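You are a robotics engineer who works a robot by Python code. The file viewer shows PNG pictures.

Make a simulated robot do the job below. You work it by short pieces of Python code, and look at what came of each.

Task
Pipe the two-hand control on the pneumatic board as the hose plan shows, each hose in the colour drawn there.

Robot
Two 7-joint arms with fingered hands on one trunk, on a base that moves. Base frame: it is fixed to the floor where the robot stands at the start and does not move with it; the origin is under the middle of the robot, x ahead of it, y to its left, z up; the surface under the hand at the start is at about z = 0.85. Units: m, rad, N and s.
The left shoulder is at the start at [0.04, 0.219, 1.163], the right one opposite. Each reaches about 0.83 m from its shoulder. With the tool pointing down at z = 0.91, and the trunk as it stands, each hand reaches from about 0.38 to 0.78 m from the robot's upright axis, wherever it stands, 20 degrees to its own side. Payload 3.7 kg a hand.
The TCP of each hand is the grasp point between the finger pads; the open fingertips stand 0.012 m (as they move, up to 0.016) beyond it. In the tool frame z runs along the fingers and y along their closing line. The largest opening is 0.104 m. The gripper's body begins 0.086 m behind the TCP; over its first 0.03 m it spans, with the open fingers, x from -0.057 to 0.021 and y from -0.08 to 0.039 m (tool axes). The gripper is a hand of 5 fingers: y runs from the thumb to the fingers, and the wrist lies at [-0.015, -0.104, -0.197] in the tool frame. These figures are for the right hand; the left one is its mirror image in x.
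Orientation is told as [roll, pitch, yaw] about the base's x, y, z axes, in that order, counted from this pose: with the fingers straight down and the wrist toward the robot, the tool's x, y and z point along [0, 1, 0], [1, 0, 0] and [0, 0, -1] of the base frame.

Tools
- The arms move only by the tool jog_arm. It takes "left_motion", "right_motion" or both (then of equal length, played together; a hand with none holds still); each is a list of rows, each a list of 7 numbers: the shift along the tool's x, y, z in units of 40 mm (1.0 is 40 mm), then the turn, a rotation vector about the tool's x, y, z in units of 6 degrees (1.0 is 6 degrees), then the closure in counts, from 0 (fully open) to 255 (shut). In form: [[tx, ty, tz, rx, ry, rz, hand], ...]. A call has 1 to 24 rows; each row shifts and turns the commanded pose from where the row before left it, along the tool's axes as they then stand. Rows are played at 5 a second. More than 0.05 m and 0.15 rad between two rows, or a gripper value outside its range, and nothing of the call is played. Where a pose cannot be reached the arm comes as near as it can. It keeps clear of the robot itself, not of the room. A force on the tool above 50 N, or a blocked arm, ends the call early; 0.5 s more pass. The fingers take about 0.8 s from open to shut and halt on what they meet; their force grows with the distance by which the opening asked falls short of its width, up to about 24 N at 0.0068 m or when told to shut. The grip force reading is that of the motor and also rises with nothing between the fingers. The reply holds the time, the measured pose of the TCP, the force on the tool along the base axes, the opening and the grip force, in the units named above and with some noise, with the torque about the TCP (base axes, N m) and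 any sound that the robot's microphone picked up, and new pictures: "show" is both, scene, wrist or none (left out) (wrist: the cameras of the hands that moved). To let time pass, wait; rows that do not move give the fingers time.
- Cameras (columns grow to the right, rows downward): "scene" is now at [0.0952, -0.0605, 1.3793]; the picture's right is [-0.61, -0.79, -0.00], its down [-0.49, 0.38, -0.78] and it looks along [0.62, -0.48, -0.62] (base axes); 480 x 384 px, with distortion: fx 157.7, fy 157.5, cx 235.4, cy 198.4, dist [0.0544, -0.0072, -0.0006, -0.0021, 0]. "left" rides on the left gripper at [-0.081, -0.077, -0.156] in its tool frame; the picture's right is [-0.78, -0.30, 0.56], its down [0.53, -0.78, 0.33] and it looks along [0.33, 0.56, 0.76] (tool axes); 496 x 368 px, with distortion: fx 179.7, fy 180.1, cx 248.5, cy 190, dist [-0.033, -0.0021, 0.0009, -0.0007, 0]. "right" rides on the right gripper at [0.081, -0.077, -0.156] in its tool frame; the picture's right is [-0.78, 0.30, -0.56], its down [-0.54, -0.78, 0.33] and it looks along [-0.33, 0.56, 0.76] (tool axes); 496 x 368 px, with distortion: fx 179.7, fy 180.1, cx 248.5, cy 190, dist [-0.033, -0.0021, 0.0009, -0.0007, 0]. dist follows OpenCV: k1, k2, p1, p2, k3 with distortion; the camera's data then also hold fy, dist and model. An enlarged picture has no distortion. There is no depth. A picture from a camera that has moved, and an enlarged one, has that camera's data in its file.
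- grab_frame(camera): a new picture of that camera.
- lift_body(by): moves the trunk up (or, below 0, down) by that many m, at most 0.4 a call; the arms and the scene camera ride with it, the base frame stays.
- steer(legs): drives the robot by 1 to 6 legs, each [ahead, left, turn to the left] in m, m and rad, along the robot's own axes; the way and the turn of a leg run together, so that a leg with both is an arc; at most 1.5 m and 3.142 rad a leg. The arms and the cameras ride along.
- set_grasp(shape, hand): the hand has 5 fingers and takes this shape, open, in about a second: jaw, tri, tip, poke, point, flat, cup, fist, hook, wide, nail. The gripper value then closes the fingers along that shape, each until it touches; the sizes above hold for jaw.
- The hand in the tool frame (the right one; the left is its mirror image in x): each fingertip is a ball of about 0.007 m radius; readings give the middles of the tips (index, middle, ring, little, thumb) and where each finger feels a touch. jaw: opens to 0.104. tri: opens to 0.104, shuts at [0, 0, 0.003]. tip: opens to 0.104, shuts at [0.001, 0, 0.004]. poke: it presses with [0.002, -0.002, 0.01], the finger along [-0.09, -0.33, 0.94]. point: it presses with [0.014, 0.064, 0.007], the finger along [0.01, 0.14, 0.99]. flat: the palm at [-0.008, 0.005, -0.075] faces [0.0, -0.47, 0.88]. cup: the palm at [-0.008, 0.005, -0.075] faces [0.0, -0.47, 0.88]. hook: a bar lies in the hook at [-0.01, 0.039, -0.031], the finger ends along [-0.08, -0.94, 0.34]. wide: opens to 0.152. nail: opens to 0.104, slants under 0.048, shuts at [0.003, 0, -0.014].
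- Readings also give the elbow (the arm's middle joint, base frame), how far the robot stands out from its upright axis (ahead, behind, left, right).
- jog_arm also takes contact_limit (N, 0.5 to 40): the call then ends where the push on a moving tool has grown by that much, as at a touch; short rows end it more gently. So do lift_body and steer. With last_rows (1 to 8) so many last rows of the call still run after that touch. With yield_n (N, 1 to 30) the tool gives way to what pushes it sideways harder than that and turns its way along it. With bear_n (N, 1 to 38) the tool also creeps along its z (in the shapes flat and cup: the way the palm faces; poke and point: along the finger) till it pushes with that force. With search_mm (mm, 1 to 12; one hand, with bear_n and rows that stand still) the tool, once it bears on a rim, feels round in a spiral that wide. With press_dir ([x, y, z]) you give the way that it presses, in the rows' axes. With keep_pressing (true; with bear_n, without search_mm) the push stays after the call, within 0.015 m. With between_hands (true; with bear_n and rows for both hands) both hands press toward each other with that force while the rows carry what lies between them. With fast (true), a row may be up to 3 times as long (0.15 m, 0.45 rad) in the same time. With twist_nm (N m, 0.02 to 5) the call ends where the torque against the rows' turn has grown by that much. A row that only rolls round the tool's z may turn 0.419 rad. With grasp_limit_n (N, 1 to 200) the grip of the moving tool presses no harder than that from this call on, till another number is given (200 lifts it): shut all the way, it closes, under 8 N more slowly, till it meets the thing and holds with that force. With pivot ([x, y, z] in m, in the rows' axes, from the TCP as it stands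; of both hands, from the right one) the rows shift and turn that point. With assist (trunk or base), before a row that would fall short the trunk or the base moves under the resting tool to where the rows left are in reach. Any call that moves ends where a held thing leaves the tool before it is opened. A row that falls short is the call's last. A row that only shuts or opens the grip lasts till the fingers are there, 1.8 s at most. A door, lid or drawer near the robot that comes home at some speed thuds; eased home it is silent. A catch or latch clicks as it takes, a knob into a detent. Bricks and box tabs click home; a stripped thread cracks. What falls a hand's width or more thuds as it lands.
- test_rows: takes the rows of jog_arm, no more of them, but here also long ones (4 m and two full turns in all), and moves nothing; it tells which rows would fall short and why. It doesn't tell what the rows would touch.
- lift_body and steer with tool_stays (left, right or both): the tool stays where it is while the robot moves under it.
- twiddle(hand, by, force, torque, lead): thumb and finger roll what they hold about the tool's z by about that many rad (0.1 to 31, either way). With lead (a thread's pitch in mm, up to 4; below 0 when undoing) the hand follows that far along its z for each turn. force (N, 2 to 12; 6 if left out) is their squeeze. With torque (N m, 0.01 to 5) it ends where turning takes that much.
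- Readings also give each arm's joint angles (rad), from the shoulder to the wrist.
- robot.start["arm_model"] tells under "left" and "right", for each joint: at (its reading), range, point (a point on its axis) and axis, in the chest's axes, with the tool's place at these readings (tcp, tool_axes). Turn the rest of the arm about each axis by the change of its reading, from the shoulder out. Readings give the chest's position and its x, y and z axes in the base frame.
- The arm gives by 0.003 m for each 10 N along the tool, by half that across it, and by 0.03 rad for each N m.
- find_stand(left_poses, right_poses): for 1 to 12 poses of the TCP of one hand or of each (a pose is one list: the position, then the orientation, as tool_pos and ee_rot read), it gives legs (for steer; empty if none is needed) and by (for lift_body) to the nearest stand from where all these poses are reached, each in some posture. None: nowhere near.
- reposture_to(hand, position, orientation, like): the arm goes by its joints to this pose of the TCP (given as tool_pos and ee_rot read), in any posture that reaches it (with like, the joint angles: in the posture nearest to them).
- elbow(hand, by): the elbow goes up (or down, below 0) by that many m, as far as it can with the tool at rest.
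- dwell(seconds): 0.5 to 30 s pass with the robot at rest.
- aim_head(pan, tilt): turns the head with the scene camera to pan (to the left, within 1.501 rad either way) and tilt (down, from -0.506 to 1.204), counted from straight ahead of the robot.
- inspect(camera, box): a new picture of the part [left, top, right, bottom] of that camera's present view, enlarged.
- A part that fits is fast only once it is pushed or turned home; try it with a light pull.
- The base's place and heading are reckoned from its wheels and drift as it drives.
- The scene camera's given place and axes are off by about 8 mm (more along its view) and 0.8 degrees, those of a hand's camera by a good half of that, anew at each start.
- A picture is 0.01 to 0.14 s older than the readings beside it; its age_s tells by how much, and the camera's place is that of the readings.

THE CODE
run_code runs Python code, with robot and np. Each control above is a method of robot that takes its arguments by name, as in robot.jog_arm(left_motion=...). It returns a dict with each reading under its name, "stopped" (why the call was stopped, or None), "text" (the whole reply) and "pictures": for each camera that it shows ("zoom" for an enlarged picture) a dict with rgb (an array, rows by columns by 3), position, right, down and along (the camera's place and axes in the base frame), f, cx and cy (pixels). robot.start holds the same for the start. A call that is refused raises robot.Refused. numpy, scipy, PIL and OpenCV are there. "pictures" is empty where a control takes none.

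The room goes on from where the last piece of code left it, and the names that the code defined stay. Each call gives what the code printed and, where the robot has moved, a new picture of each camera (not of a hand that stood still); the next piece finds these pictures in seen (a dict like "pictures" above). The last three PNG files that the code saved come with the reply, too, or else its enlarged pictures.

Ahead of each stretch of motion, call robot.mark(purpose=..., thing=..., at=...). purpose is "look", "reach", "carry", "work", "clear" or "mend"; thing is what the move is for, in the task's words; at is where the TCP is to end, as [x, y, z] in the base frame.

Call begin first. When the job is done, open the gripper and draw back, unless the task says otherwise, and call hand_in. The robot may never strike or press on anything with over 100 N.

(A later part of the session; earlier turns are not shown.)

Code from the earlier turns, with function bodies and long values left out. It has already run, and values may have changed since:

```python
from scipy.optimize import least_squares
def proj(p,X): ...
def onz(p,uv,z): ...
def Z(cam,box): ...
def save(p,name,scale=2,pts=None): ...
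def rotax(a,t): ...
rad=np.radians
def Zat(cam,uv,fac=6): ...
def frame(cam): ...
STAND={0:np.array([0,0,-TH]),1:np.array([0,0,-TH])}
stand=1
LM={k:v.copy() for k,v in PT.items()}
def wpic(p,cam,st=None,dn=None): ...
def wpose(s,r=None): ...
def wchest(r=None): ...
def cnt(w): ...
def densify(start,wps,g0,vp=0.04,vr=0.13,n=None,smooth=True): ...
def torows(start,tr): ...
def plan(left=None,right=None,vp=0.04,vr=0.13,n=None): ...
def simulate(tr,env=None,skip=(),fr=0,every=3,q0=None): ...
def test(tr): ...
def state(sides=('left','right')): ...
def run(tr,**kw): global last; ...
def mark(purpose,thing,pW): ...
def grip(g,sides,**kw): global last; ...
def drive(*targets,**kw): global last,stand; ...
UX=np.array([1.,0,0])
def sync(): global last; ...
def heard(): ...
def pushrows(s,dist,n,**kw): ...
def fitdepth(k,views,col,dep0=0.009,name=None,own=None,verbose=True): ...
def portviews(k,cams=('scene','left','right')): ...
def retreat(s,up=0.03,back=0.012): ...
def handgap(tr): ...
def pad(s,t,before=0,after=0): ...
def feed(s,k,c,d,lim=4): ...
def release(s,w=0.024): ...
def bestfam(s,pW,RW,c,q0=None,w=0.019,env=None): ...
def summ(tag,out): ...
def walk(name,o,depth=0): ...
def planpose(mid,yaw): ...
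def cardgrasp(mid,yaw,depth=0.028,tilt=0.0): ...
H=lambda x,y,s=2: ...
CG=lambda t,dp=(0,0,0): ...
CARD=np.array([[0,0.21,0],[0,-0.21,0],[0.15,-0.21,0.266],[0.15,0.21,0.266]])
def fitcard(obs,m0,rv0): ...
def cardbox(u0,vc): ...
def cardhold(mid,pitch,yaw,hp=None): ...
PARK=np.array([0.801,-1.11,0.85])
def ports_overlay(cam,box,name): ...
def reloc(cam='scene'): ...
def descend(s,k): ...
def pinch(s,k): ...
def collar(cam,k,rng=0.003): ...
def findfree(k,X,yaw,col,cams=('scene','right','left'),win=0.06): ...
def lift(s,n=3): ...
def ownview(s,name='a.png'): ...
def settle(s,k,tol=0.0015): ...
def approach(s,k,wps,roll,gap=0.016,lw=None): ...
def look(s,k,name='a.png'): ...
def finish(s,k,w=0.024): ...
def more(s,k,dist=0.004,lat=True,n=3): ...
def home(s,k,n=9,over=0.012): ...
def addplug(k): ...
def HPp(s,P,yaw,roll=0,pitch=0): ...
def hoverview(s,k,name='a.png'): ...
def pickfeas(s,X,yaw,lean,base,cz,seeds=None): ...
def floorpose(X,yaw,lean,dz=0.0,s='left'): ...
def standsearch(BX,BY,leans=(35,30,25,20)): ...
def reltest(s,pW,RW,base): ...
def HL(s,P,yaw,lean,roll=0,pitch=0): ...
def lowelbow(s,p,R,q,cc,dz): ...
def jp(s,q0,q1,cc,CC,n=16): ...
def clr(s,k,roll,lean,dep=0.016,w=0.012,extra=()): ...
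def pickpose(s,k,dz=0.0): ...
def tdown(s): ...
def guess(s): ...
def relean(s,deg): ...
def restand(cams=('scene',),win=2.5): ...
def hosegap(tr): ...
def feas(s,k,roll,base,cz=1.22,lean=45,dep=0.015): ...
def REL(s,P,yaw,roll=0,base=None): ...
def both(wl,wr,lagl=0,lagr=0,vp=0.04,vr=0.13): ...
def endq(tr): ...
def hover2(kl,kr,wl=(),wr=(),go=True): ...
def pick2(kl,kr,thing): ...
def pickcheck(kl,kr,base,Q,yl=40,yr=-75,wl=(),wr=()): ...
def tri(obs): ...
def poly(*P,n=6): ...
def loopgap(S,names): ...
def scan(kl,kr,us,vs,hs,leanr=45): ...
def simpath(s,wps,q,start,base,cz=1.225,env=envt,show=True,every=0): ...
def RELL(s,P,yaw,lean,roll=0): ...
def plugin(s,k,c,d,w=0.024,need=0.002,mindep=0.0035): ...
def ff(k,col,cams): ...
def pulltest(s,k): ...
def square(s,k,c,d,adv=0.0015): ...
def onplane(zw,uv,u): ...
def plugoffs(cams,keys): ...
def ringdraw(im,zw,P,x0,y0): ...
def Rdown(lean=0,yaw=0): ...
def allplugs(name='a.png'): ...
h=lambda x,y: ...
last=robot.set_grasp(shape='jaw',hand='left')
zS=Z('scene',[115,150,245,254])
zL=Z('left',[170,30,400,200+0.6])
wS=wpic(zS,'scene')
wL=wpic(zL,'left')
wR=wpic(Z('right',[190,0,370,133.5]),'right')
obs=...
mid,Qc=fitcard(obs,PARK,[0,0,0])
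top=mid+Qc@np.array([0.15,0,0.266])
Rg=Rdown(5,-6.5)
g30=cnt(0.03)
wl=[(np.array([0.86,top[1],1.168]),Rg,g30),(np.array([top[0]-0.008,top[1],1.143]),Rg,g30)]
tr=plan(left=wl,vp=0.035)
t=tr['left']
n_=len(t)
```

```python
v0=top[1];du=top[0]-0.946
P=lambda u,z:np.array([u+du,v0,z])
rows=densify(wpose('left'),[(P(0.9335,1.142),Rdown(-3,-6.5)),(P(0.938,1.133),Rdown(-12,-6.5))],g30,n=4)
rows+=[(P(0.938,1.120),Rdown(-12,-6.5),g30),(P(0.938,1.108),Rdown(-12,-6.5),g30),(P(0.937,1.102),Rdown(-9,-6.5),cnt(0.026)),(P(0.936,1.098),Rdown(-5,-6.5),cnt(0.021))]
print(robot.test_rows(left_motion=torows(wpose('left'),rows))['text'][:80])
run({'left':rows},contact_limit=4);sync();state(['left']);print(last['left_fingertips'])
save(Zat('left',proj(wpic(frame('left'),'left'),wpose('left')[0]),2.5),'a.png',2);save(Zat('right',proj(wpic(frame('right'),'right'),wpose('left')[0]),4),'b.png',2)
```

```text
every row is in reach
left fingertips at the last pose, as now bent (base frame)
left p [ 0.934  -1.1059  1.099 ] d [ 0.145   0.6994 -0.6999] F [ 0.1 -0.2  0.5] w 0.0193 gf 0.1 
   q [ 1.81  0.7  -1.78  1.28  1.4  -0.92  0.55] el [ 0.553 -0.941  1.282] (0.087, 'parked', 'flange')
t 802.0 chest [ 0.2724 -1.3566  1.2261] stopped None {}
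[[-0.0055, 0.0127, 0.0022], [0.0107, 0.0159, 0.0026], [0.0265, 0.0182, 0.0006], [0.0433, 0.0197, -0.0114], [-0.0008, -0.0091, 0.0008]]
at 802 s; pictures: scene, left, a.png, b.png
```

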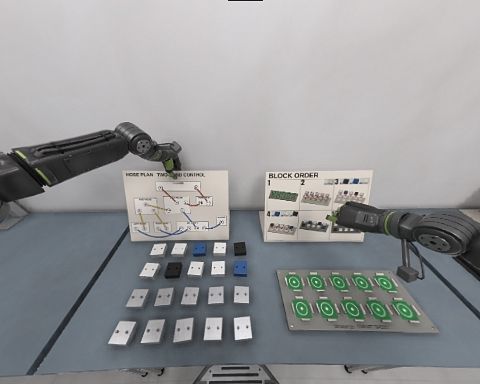

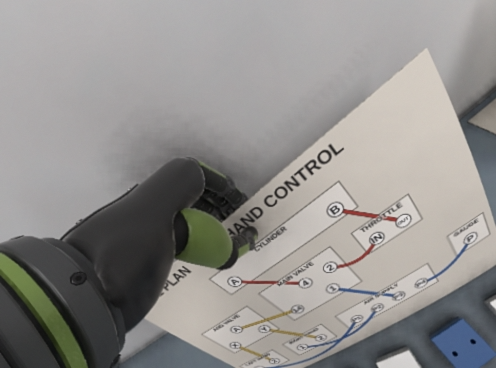

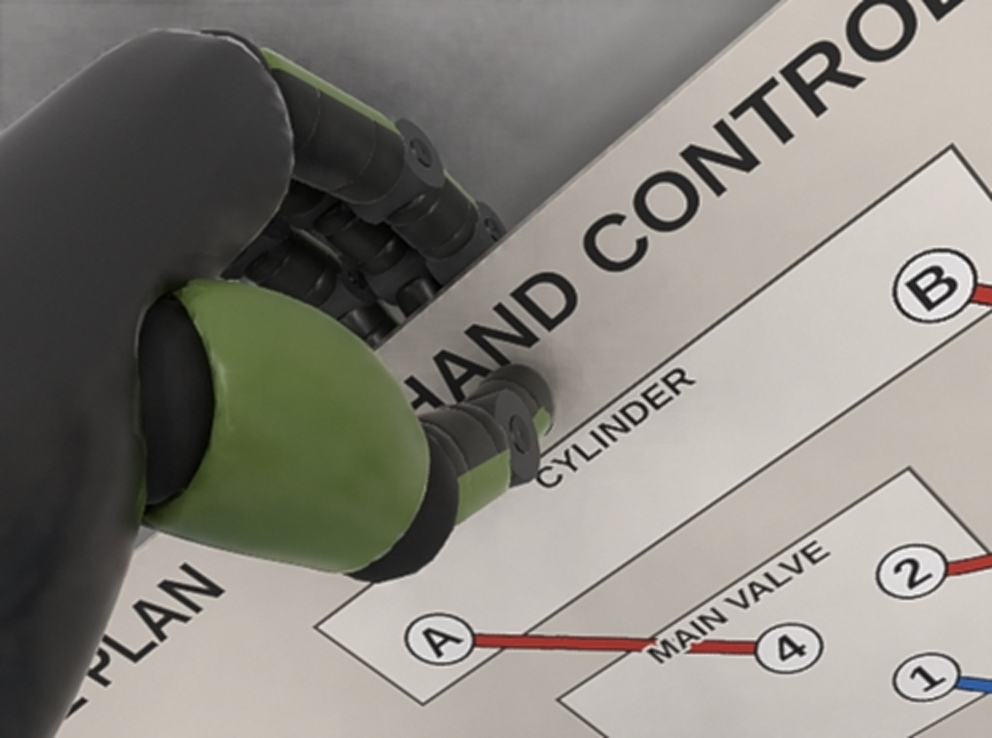

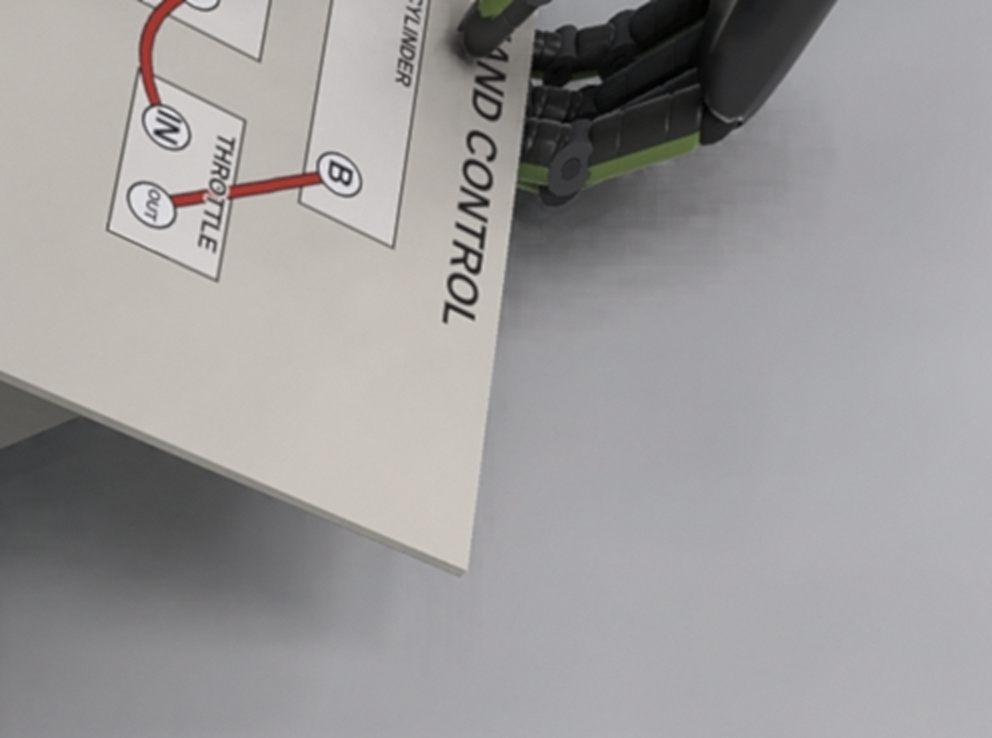

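```python
rows=[(P(0.9335,1.0965),Rdown(-1,-6.5),cnt(0.013)),(P(0.933,1.0955),Rdown(2,-6.5),255.)]
run({'left':rows},grasp_limit_n=24);grip(255,['left'],grasp_limit_n=24);sync();state(['left']);print(last['left_fingertips'])
def cardpics():
    global zS,zL,zR
    zS=Z('scene',[115,150,245,254]);save(zS,'a.png',2);zL=frame('left');save(zL,'b.png',2)
cardpics()
```

```text
left p [ 0.9313 -1.1099  1.095 ] d [ 0.0533  0.7024 -0.7098] F [-0.5  0.6  0.1] w 0.0018 gf 24.2 
   q [ 1.8   0.61 -1.75  1.12  1.53 -1.04  0.41] el [ 0.569 -0.962  1.282] (0.0808, 'back', 'flange')
t 803.6 chest [ 0.2737 -1.3567  1.2256] stopped None {'left_touch': [[-0.0085, 0.0031, 0.0004], [0.0111, 0.0001, 0.0008], [0.0264, -0.0009, -0.0018], [0.0421, 0.0038, -0.0143], [-0.0009, -0.0034, 0.0037]]}
[[-0.0068, 0.0074, 0.0031], [0.0109, 0.0052, 0.0027], [0.027, 0.0043, 0.0012], [0.0432, 0.0072, -0.0122], [-0.0032, -0.0066, 0.0023]]
at 804 s; pictures: scene, left, a.png, b.png
```

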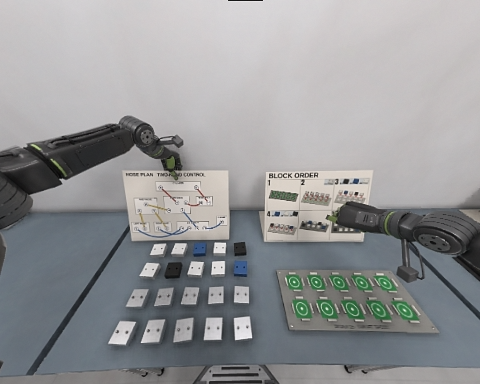

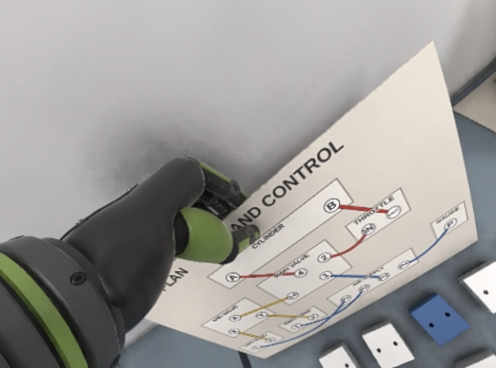

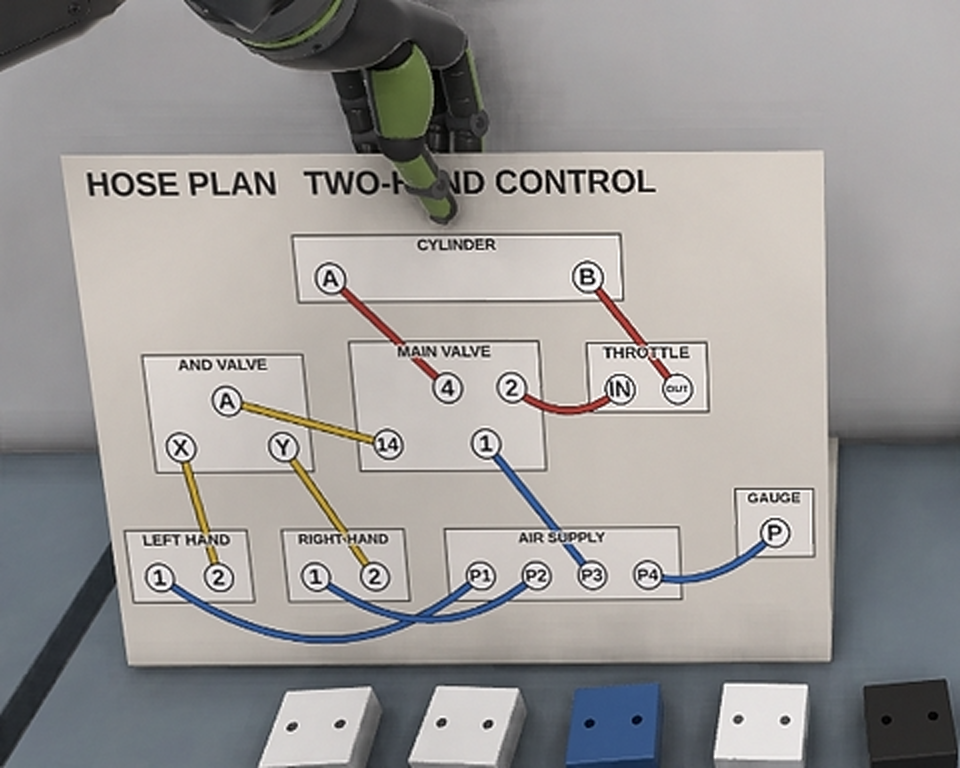

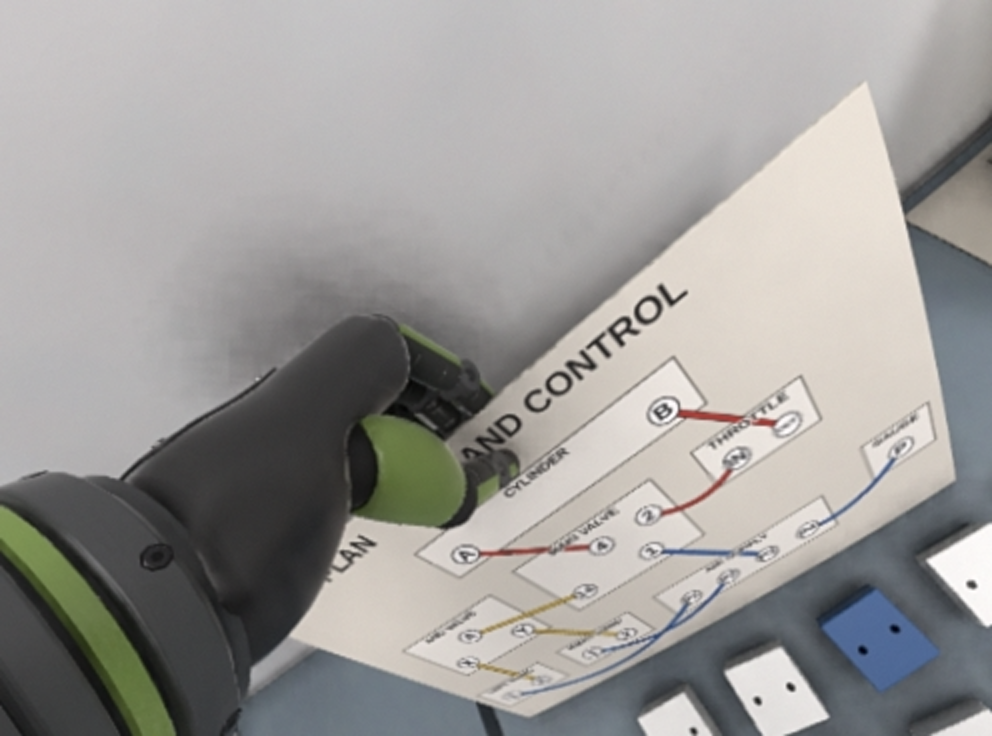

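```python
p0,R0=wpose('left');edge=np.array([mid[0],p0[1],0.85]);rel=p0-edge
rows=[]
for i,a in enumerate((3,7,11,15,17)):
    rows.append((edge+rotax([0,1,0],rad(-a))@rel+[0,0,0.0005*i],Rdown(2+7*a/17,-6.5),255.))
pe=rows[-1][0]
for dz in (0.006,0.016,0.03,0.045,0.058,0.065): rows.append((pe+[0,0,dz],Rdown(9,-6.5),255.))
print(robot.test_rows(left_motion=torows(wpose('left'),rows))['text'][:60])
mark('carry','hose plan stand',[0.59,-0.008,1.12])
run({'left':rows},grasp_limit_n=24);sync();state(['left']);print(heard())
zS=Z('scene',[95,115,255,243]);save(zS,'a.png',2);zR=Z('right',[170,0,370,148.4]);save(zR,'b.png',2)
```

```text
every row is in reach
left fingertips at the last pose, as n
left p [ 0.8522 -1.1199  1.1869] d [-0.0799  0.7107 -0.6989] F [ 0.   0.5 -2.4] w 0.0003 gf 23.8 
   q [ 2.04  0.71 -1.76  1.4   1.56 -1.33  0.69] el [ 0.532 -0.939  1.337] (0.1551, 'back', 'flange')
t 806.2 chest [ 0.2737 -1.3568  1.2256] stopped None {'left_touch': [[-0.0034, 0.0029, 0.0026], [0.0102, -0.0001, 0.0016], [0.0247, -0.0034, -0.0018], None, [0.0009, -0.0018, 0.0037]]}
[]
at 806 s; pictures: scene, left, a.png, b.png
```

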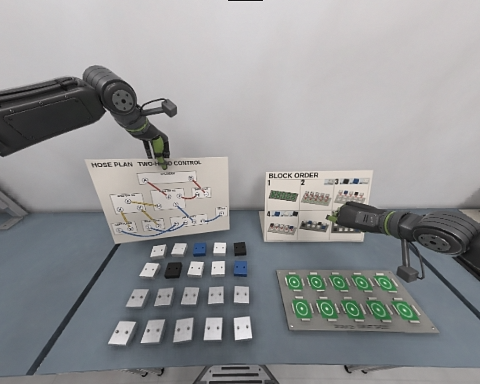

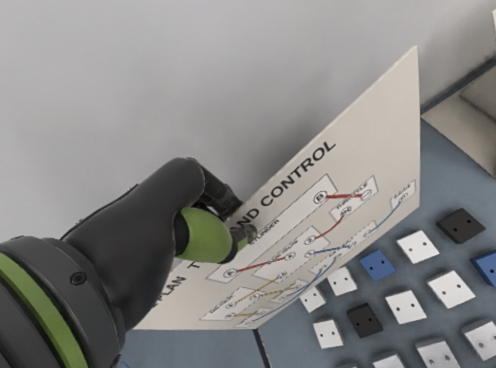

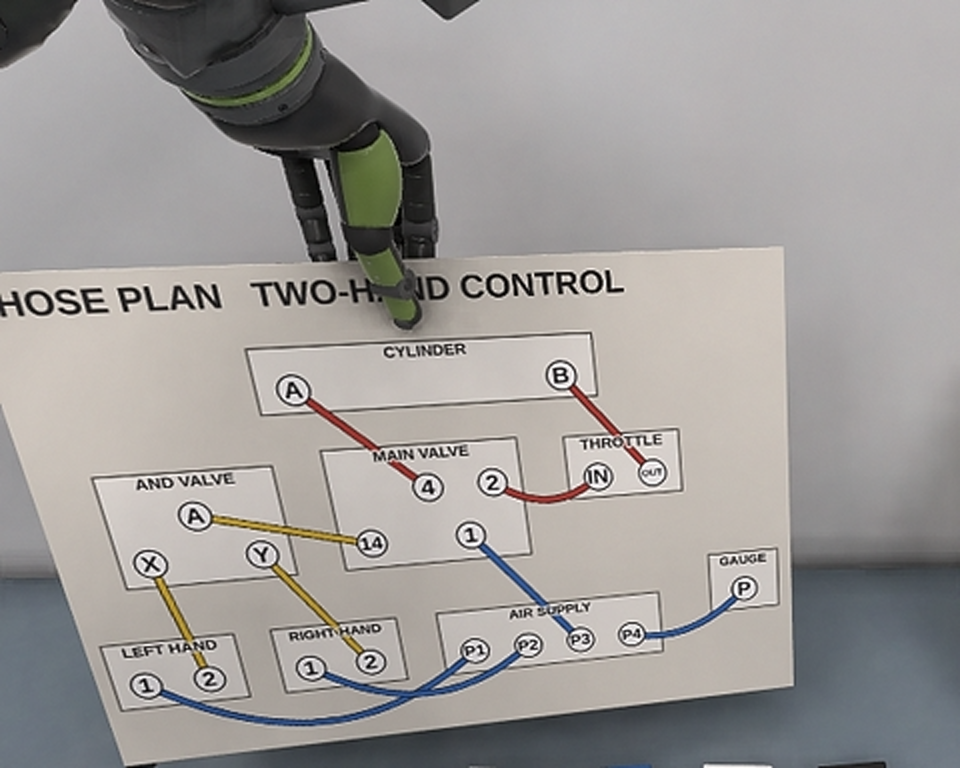

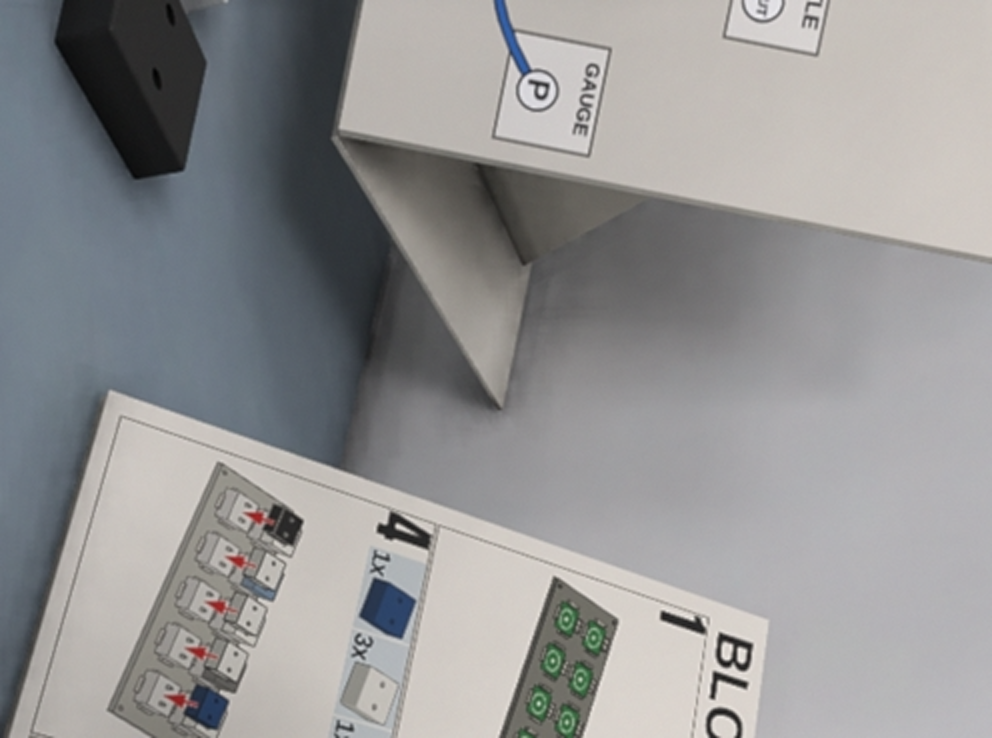

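```python
wS=wpic(zS,'scene');wR=wpic(zR,'right');fl=wpic(frame('left'),'left')
obs=[(wS,0,H(126,765)),(wS,1,H(794,685)),(wS,2,H(783,247)),(wR,1,H(338,130)),(fl,2,(417,45)),(fl,1,(420,207)),(fl,0,(256,330))]
m1_,Q1=fitcard(obs,[0.79,-1.11,0.915],[0,-0.28,0.08]);p,R=wpose('left');print(p,'tcp in card',Q1.T@(p-m1_))
FOOT=np.array([[0.195,0.21,0],[0.195,-0.21,0]])
print(np.round(m1_+np.vstack([CARD,FOOT])@Q1.T,3))
```

```text
mid [ 0.7667 -1.1187  0.922 ] roll,pitch,yaw [  3.5 -12.6  11.3] rms px 1.463011216986689
[ 0.8522 -1.1199  1.1869] tcp in card [ 0.1395 -0.0034  0.2409]
[[ 0.723 -0.914  0.934]
 [ 0.811 -1.324  0.91 ]
 [ 0.9   -1.322  1.201]
 [ 0.812 -0.912  1.226]
 [ 0.909 -0.876  0.977]
 [ 0.997 -1.286  0.952]]
at 806 s; pictures: none, as the robot has not moved
```

```python
tr=plan(left=[(np.array([0.705,-1.115,1.19]),Rdown(9,-13.5),255.)],vp=0.025)
print(robot.test_rows(left_motion=torows(wpose('left'),tr['left']))['text'][:60])
run(tr,grasp_limit_n=24);sync();state(['left']);print(heard())
zS=Z('scene',[40,100,260,276]);save(zS,'a.png',2)
```

```text
every row is in reach
left fingertips at the last pose, as n
left p [ 0.7053 -1.1156  1.1921] d [ 0.0574  0.7124 -0.6994] F [ 0.7 -0.3 -1.7] w 0.0 gf 23.9 
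   q [ 2.16  1.04 -1.7   1.94  1.69 -1.43  0.66] el [ 0.451 -0.868  1.322] (0.2903, 'back', 'flange')
t 808.3 chest [ 0.2733 -1.3565  1.226 ] stopped None {'left_touch': [[-0.0105, 0.0008, 0.0031], [0.0105, -0.0002, 0.0028], [0.0272, -0.0004, -0.001], [0.0422, -0.0017, -0.0127], [0.0013, -0.0026, 0.0029]]}
[]
at 808 s; pictures: scene, left, a.png
```

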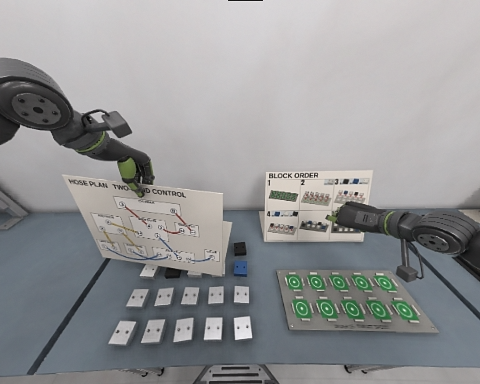

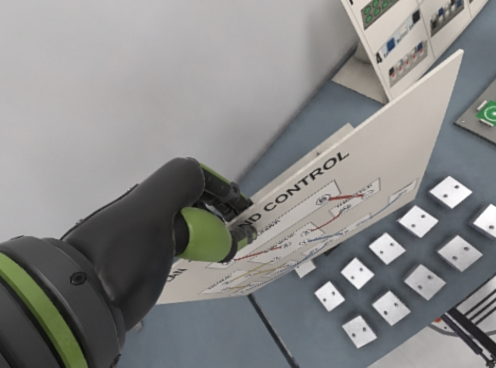

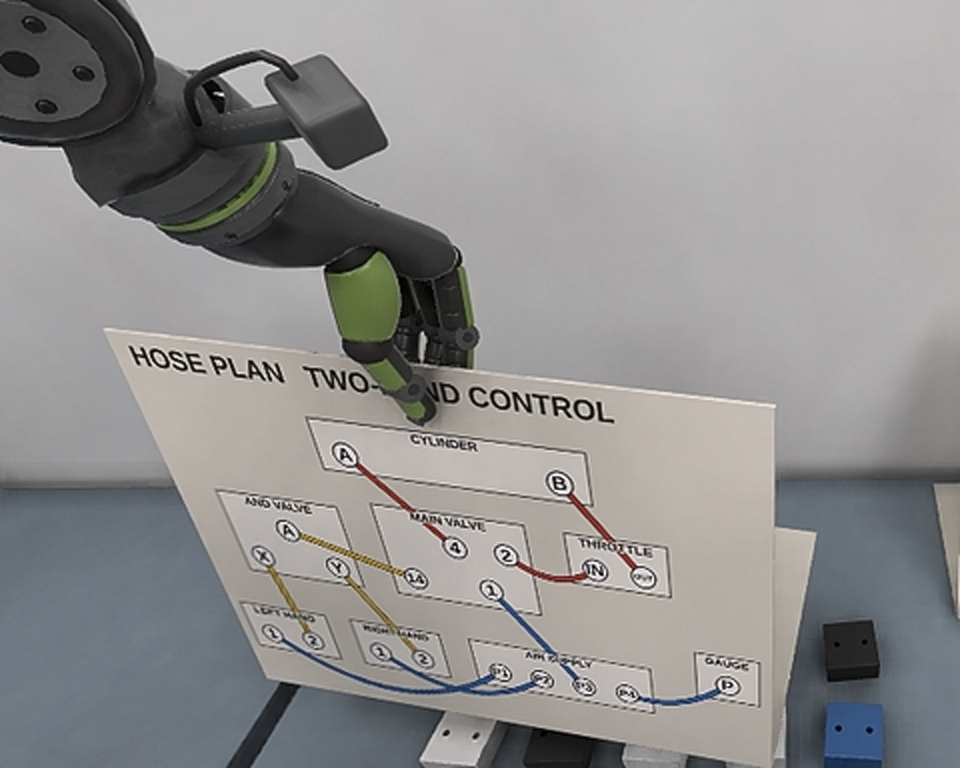

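```python
wS=wpic(zS,'scene');fl=wpic(frame('left'),'left')
obs=[(wS,0,H(268,677)),(wS,2,H(775,405)),(wS,3,H(105,328)),(fl,2,(462,49))]
fs=wpic(frame('scene'),'scene');obs.append((fs,1,(222,276)))
m1_,Q1=fitcard(obs,[0.63,-1.11,0.915],[0,-0.25,-0.1]);p,R=wpose('left');print(p,'tcp in card',Q1.T@(p-m1_))
print(np.round(m1_+np.vstack([CARD,FOOT])@Q1.T,3));print(last['left_fingertips'])
```

```text
mid [ 0.6469 -1.1003  0.918 ] roll,pitch,yaw [  1.  -17.6  -9.5] rms px 0.9384192500882106
[ 0.7053 -1.1156  1.1921] tcp in card [ 0.1403 -0.0012  0.2432]
[[ 0.681 -0.893  0.921]
 [ 0.613 -1.308  0.915]
 [ 0.674 -1.322  1.213]
 [ 0.742 -0.908  1.22 ]
 [ 0.864 -0.924  0.98 ]
 [ 0.796 -1.338  0.974]]
[[-0.0103, 0.0053, 0.0039], [0.01, 0.0049, 0.0027], [0.0261, 0.0038, 0.0004], [0.0423, 0.0045, -0.013], [0.0015, -0.0066, 0.0024]]
at 808 s; pictures: none, as the robot has not moved
```

```python
drive((0.06,-1.08,0),(0.05,-0.285,0));sync();state(['left']);print(heard())
zS=Z('scene',[40,100,300,308]);save(zS,'a.png',2)
```

```text
legs [[-0.21   0.279 -0.021]
 [-0.01   0.795  0.   ]]
at [ 0.045  -0.2587  1.2276] 0.021562644359928447 None
left p [ 0.4765 -0.0162  1.1912] d [ 0.0565  0.7121 -0.6998] F [-0.4 -0.2 -2.5] w 0.0 gf 24.1 
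   q [ 2.16  1.04 -1.7   1.94  1.69 -1.43  0.66] el [0.223 0.23  1.324] (0.3347, 'wall', 'elbow')
t 815.2 chest [ 0.045  -0.2587  1.2276] stopped None {'left_touch': [[-0.0041, 0.0021, 0.003], [0.0108, -0.0006, 0.0038], [0.0265, -0.0012, -0.0013], None, [0.0017, -0.0013, 0.0033]]}
[]
at 815 s; pictures: scene, right, left, a.png
```

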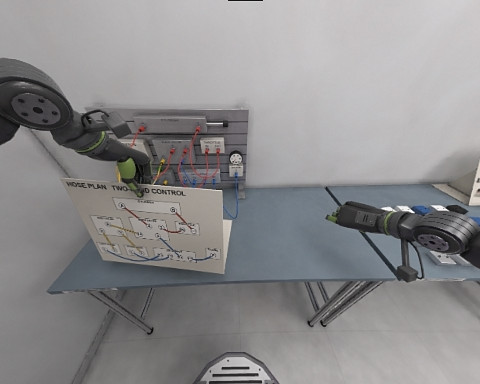

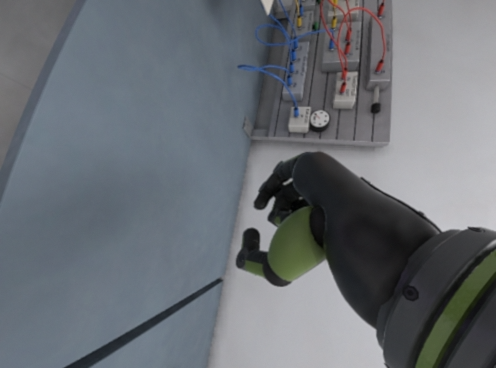

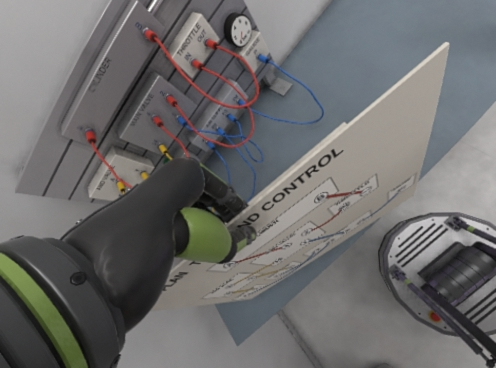

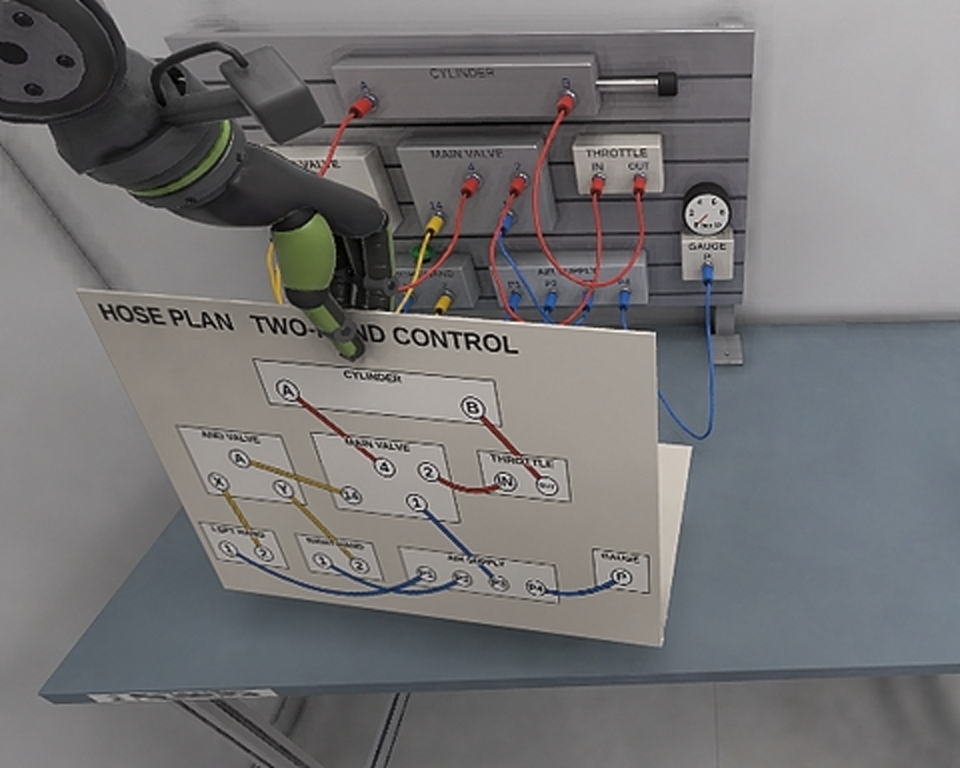

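```python
fL=frame('left');fR=frame('right')
O=[(zS,'scene',{k_:H(*p_) for k_,p_ in dict(cA=(361,106),cB=(565,105),m4=(470,187),m2=(517,186),tI=(597,187),tO=(639,185),m14=(433,226),gP=(708,273),P4=(624,299)).items()}),
   (fL,'left',dict(cA=(91,136),cB=(149,35),tO=(211,44),tI=(197,63),m2=(172,101),m4=(158,121),gP=(263,57))),(fR,'right',dict(cB=(381,67),tO=(343,88),gP=(296,112)))]
def fitstand(O):
    s0=STAND[stand].copy()
    def res(x):
        STAND[stand]=x;return np.concatenate([proj(wpic(p_,cam),LM[k_]-UX*0.0135)-np.array(uv) for p_,cam,D in O for k_,uv in D.items()])
    r_=least_squares(res,s0);STAND[stand]=r_.x;sync();c,C=wchest();print('stand',s0,'->',r_.x,'rms',np.sqrt(np.mean(r_.fun**2)),'chest',c,np.degrees(np.arctan2(C[1,0],C[0,0])))
fitstand(O)
wS=wpic(zS,'scene');fl=wpic(fL,'left')
m1_,Q1=fitcard([(wS,0,H(224,587)),(wS,1,H(661,645)),(wS,2,H(656,330)),(wS,3,H(79,289)),(fl,2,(448,43))],[0.42,0,0.915],[0,-0.25,-0.1]);p,R=wpose('left');print(p,'tcp in card',Q1.T@(p-m1_))
print(np.round(m1_+np.vstack([CARD,FOOT])@Q1.T,3))
print('table corner',onz(wS,np.array(H(40,691)),0.85))
SP=robot.start['pictures'];print(list(SP),list(STAND)[:3])
ims=[]
for cam in SP:
    w_=wpic(SP[cam],cam,st=min(STAND));pts=proj(w_,np.array([0.537,-0.008,0.85])+CARD);save(SP[cam],cam[0]+'_st.png',2,pts)
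```

```text
stand [0.0388 0.0234 0.177 ] -> [0.076  0.0474 0.1181] rms 0.7109043911093369 chest [ 0.0657 -0.2346  1.2276] -2.1410276758757885
mid [ 0.4547 -0.0044  0.916 ] roll,pitch,yaw [ -0.  -17.7 -10.6] rms px 1.3993516049807797
[ 0.5107 -0.0179  1.1912] tcp in card [ 0.1386 -0.0031  0.2446]
[[ 0.493  0.202  0.916]
 [ 0.416 -0.211  0.916]
 [ 0.477 -0.222  1.215]
 [ 0.554  0.191  1.215]
 [ 0.676  0.168  0.975]
 [ 0.599 -0.245  0.976]]
table corner [0.4339 0.3757 0.85  ]
['scene', 'right', 'left'] [0, 1, 2]
at 815 s; pictures: s_st.png, r_st.png, l_st.png
```

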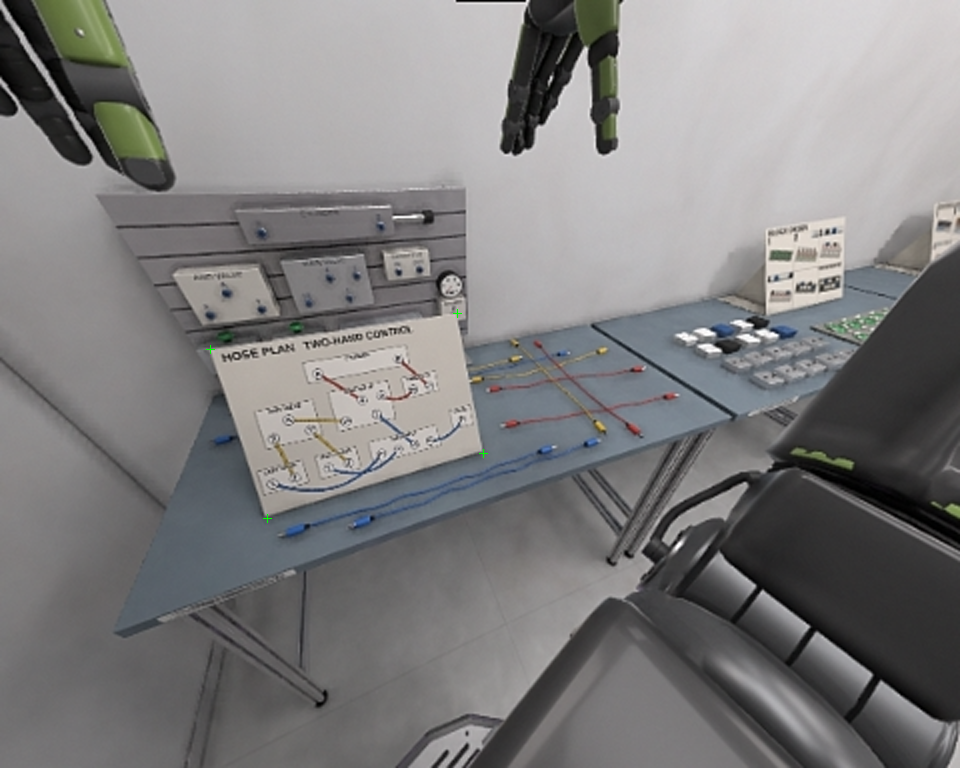

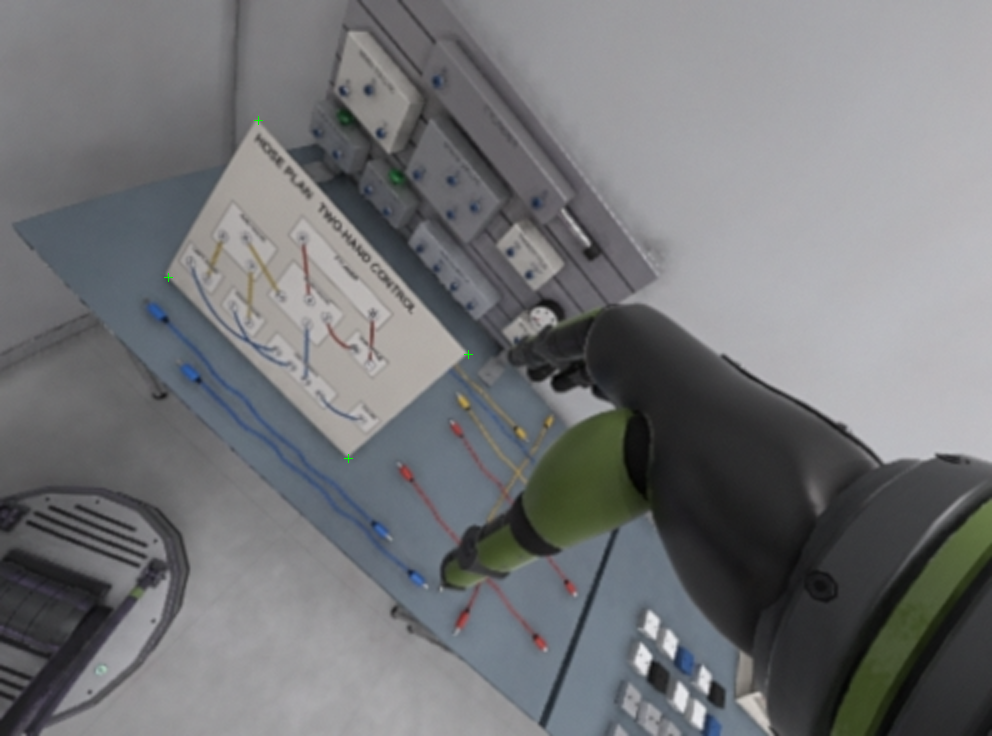

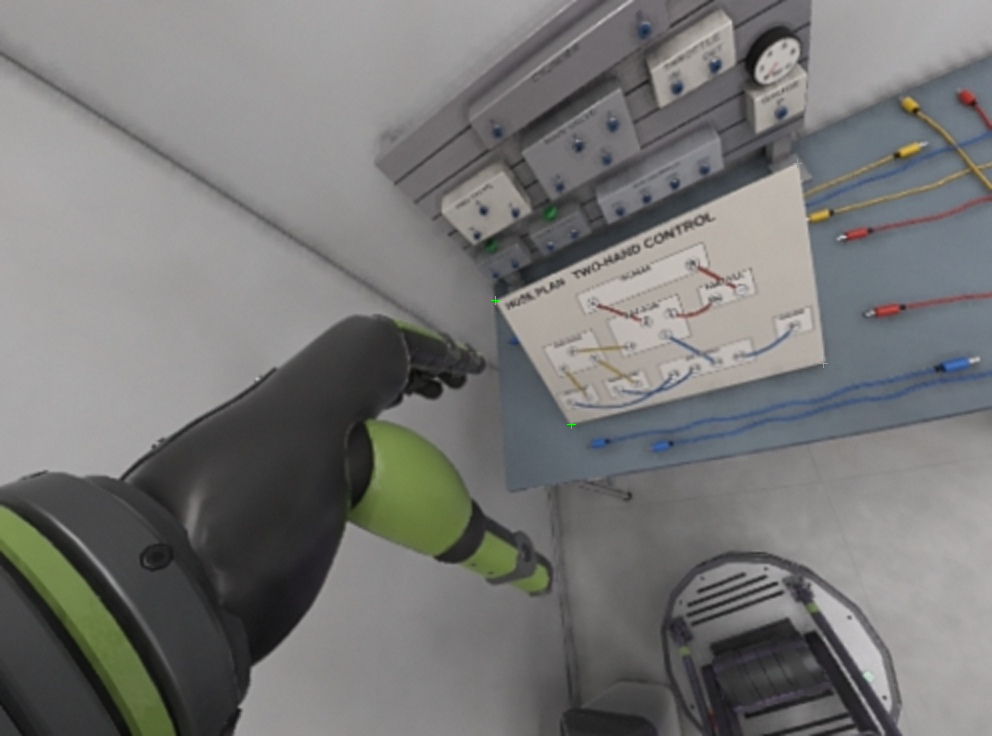

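```python
p,R=wpose('left');Rz=lambda a:rotax([0,0,1],rad(a))
off=Rz(10.6)@(p-m1_);tgt=np.array([0.512,-0.008,0.872])+off
w1=(np.array([p[0]+0.012,(p[1]+tgt[1])/2,tgt[2]+0.008]),Rz(5)@R,255.);w2=(tgt,Rz(10.6)@R,255.)
t=densify((p,R),[w1,w2],255.,n=12);print(tgt,robot.test_rows(left_motion=torows((p,R),t))['text'][:60])
mark('carry','hose plan stand',np.array([0.512,-0.008,0.85])+[0.139,0,0.244])
run({'left':t},grasp_limit_n=24);sync();state(['left']);print(heard())
zS=Z('scene',[60,100,280,276]);save(zS,'a.png',2);fL=frame('left');save(fL,'b.png',2);zR=Z('right',[190,0,390,148.4]);save(zR,'c.png',2)
```

```text
[ 0.5695 -0.0109  1.1472] every row is in reach
left fingertips at the last pose, as n
left p [ 0.5678 -0.0114  1.1467] d [-0.0311  0.7156 -0.6978] F [ 0.4 -0.5 -2.9] w 0.0 gf 23.9 
   q [ 2.04  0.96 -1.75  1.81  1.53 -1.36  0.79] el [0.301 0.227 1.313] (0.2775, 'recA', 'flange')
t 818.7 chest [ 0.0659 -0.235   1.2276] stopped None {'left_touch': [[-0.0096, 0.0016, 0.0039], [0.0102, -0.0011, 0.0027], [0.0262, -0.0017, 0.0], None, [-0.0005, -0.0018, 0.0036]]}
[]
at 819 s; pictures: scene, left, a.png, b.png, c.png
```

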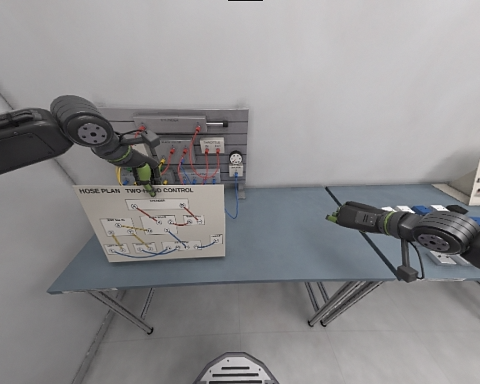

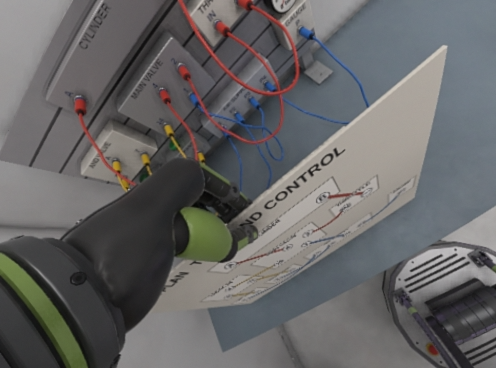

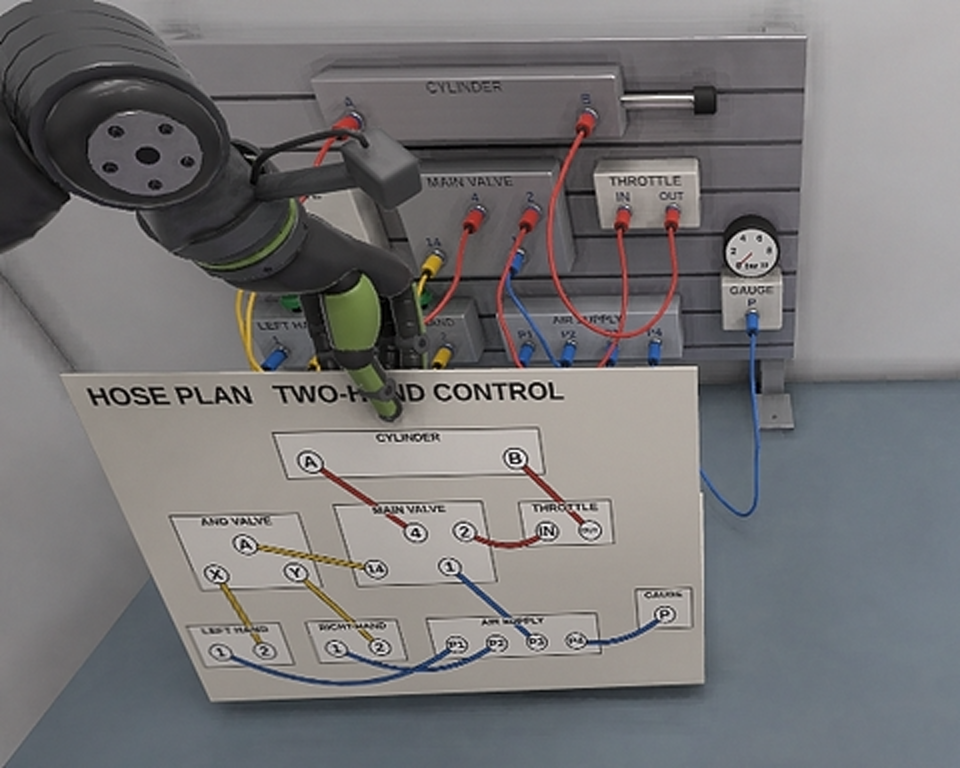

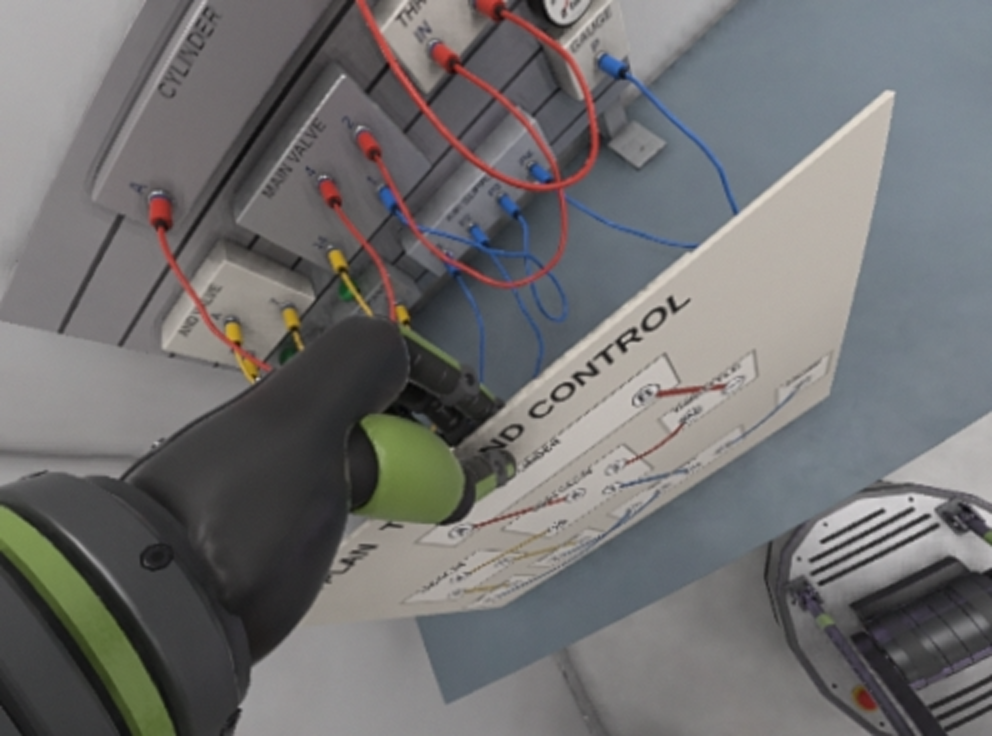

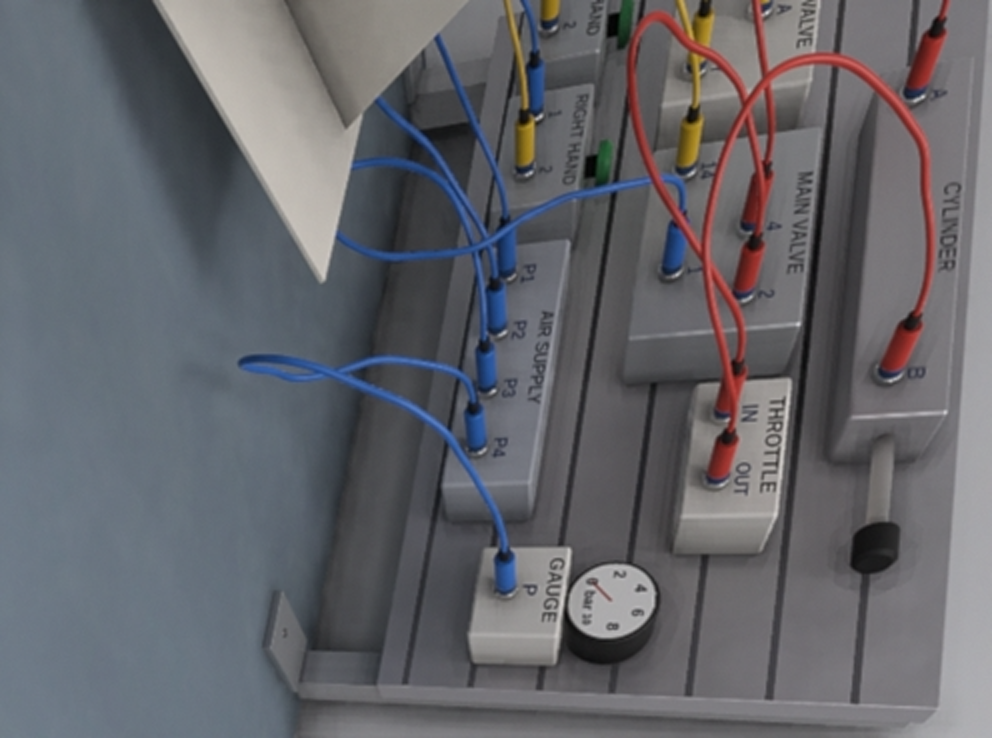

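```python
D=lambda d:{k_:H(*p_) for k_,p_ in d.items()}
O=[(zS,'scene',D(dict(cB=(585,124),m4=(473,218),m2=(528,217),tI=(623,218),tO=(672,216),m14=(429,266),gP=(752,322),P4=(654,351),L1=(274,358),R2=(441,357)))),
   (fL,'left',D(dict(cA=(160,211),m4=(330,191),m2=(369,144),tI=(445,56),gP=(611,66),m14=(337,260),P4=(541,173),P3=(509,205),aY=(291,318)))),
   (zR,'right',D(dict(cB=(900,348),tO=(721,457),gP=(505,573),P4=(475,428),P3=(486,366),m14=(688,144),R2=(524,146),cA=(927,60))))]
fitstand(O)
wS=wpic(zS,'scene');fl=wpic(fL,'left');wR=wpic(zR,'right')
m1_,Q1=fitcard([(wS,0,H(211,701)),(wS,1,H(704,684)),(wS,2,H(697,366)),(wS,3,H(62,374)),(fl,2,H(892,93)),(fl,1,H(829,394))],[0.5,0,0.875],[0,-0.3,0]);p,R=wpose('left');print(p,'tcp in card',Q1.T@(p-m1_))
print(np.round(m1_+np.vstack([CARD,FOOT])@Q1.T,3));print('foot rr',tri([(wS,H(703,492)),(wR,H(322,281))]))
print('table corner',onz(fl,np.array(H(447,702)),0.85))
```

```text
stand [0.076  0.0474 0.1181] -> [0.0731 0.037  0.1307] rms 0.8706636019210306 chest [ 0.0666 -0.2454  1.2276] -1.419031189955529
mid [ 0.5015 -0.0088  0.8725] roll,pitch,yaw [  1.5 -16.3   0.4] rms px 1.2940547292488374
[ 0.5655 -0.0156  1.1467] tcp in card [ 0.1383 -0.0008  0.2453]
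[[ 0.499  0.201  0.878]
 [ 0.504 -0.219  0.867]
 [ 0.574 -0.225  1.165]
 [ 0.568  0.195  1.175]
 [ 0.686  0.202  0.932]
 [ 0.692 -0.217  0.922]]
foot rr [ 0.6926 -0.2162  0.9222]
table corner [0.4248 0.3657 0.85  ]
at 819 s; pictures: none, as the robot has not moved
```

```python
p,R=wpose('left');edge=np.array([0.514,-0.008,0.85]);rel=p-m1_;rel[1]=-0.002
rows=[]
for f_ in (0.25,0.55,0.8,0.95,1.0): rows.append((p+(edge+rel-[0,0,0.0008]-p)*f_,R,255.))
for a in (1.5,4.5,8,11.5,14.3,16.0,16.6): rows.append((edge+rotax([0,1,0],rad(a))@rel-[0,0,0.0008],rotax([0,1,0],rad(5*a/16.6))@R,255.))
print(rows[-1][0],robot.test_rows(left_motion=torows((p,R),rows))['text'][:60])
run({'left':rows},grasp_limit_n=24);sync();state(['left']);print(heard())
zS=Z('scene',[60,100,280,276]);save(zS,'a.png',2);zR=Z('right',[170,0,370,148.4]);save(zR,'c.png',2)
```

```text
[ 0.6537 -0.01    1.0936] every row is in reach
left fingertips at the last pose, as n
left p [ 0.6541 -0.0097  1.0964] d [-0.1033  0.714  -0.6925] F [-2.1  1.4  1.4] w 0.0 gf 23.7 
   q [ 1.87  0.74 -1.79  1.36  1.59 -1.25  0.55] el [0.352 0.169 1.297] (0.1816, 'rem4', 'flange')
t 821.6 chest [ 0.0657 -0.2452  1.2279] stopped None {'left_touch': [[-0.005, 0.0021, 0.003], [0.0099, -0.0006, 0.002], [0.0272, -0.002, -0.001], [0.0417, -0.0007, -0.0142], [-0.0009, -0.0021, 0.004]]}
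[]
at 822 s; pictures: scene, left, a.png, c.png
```

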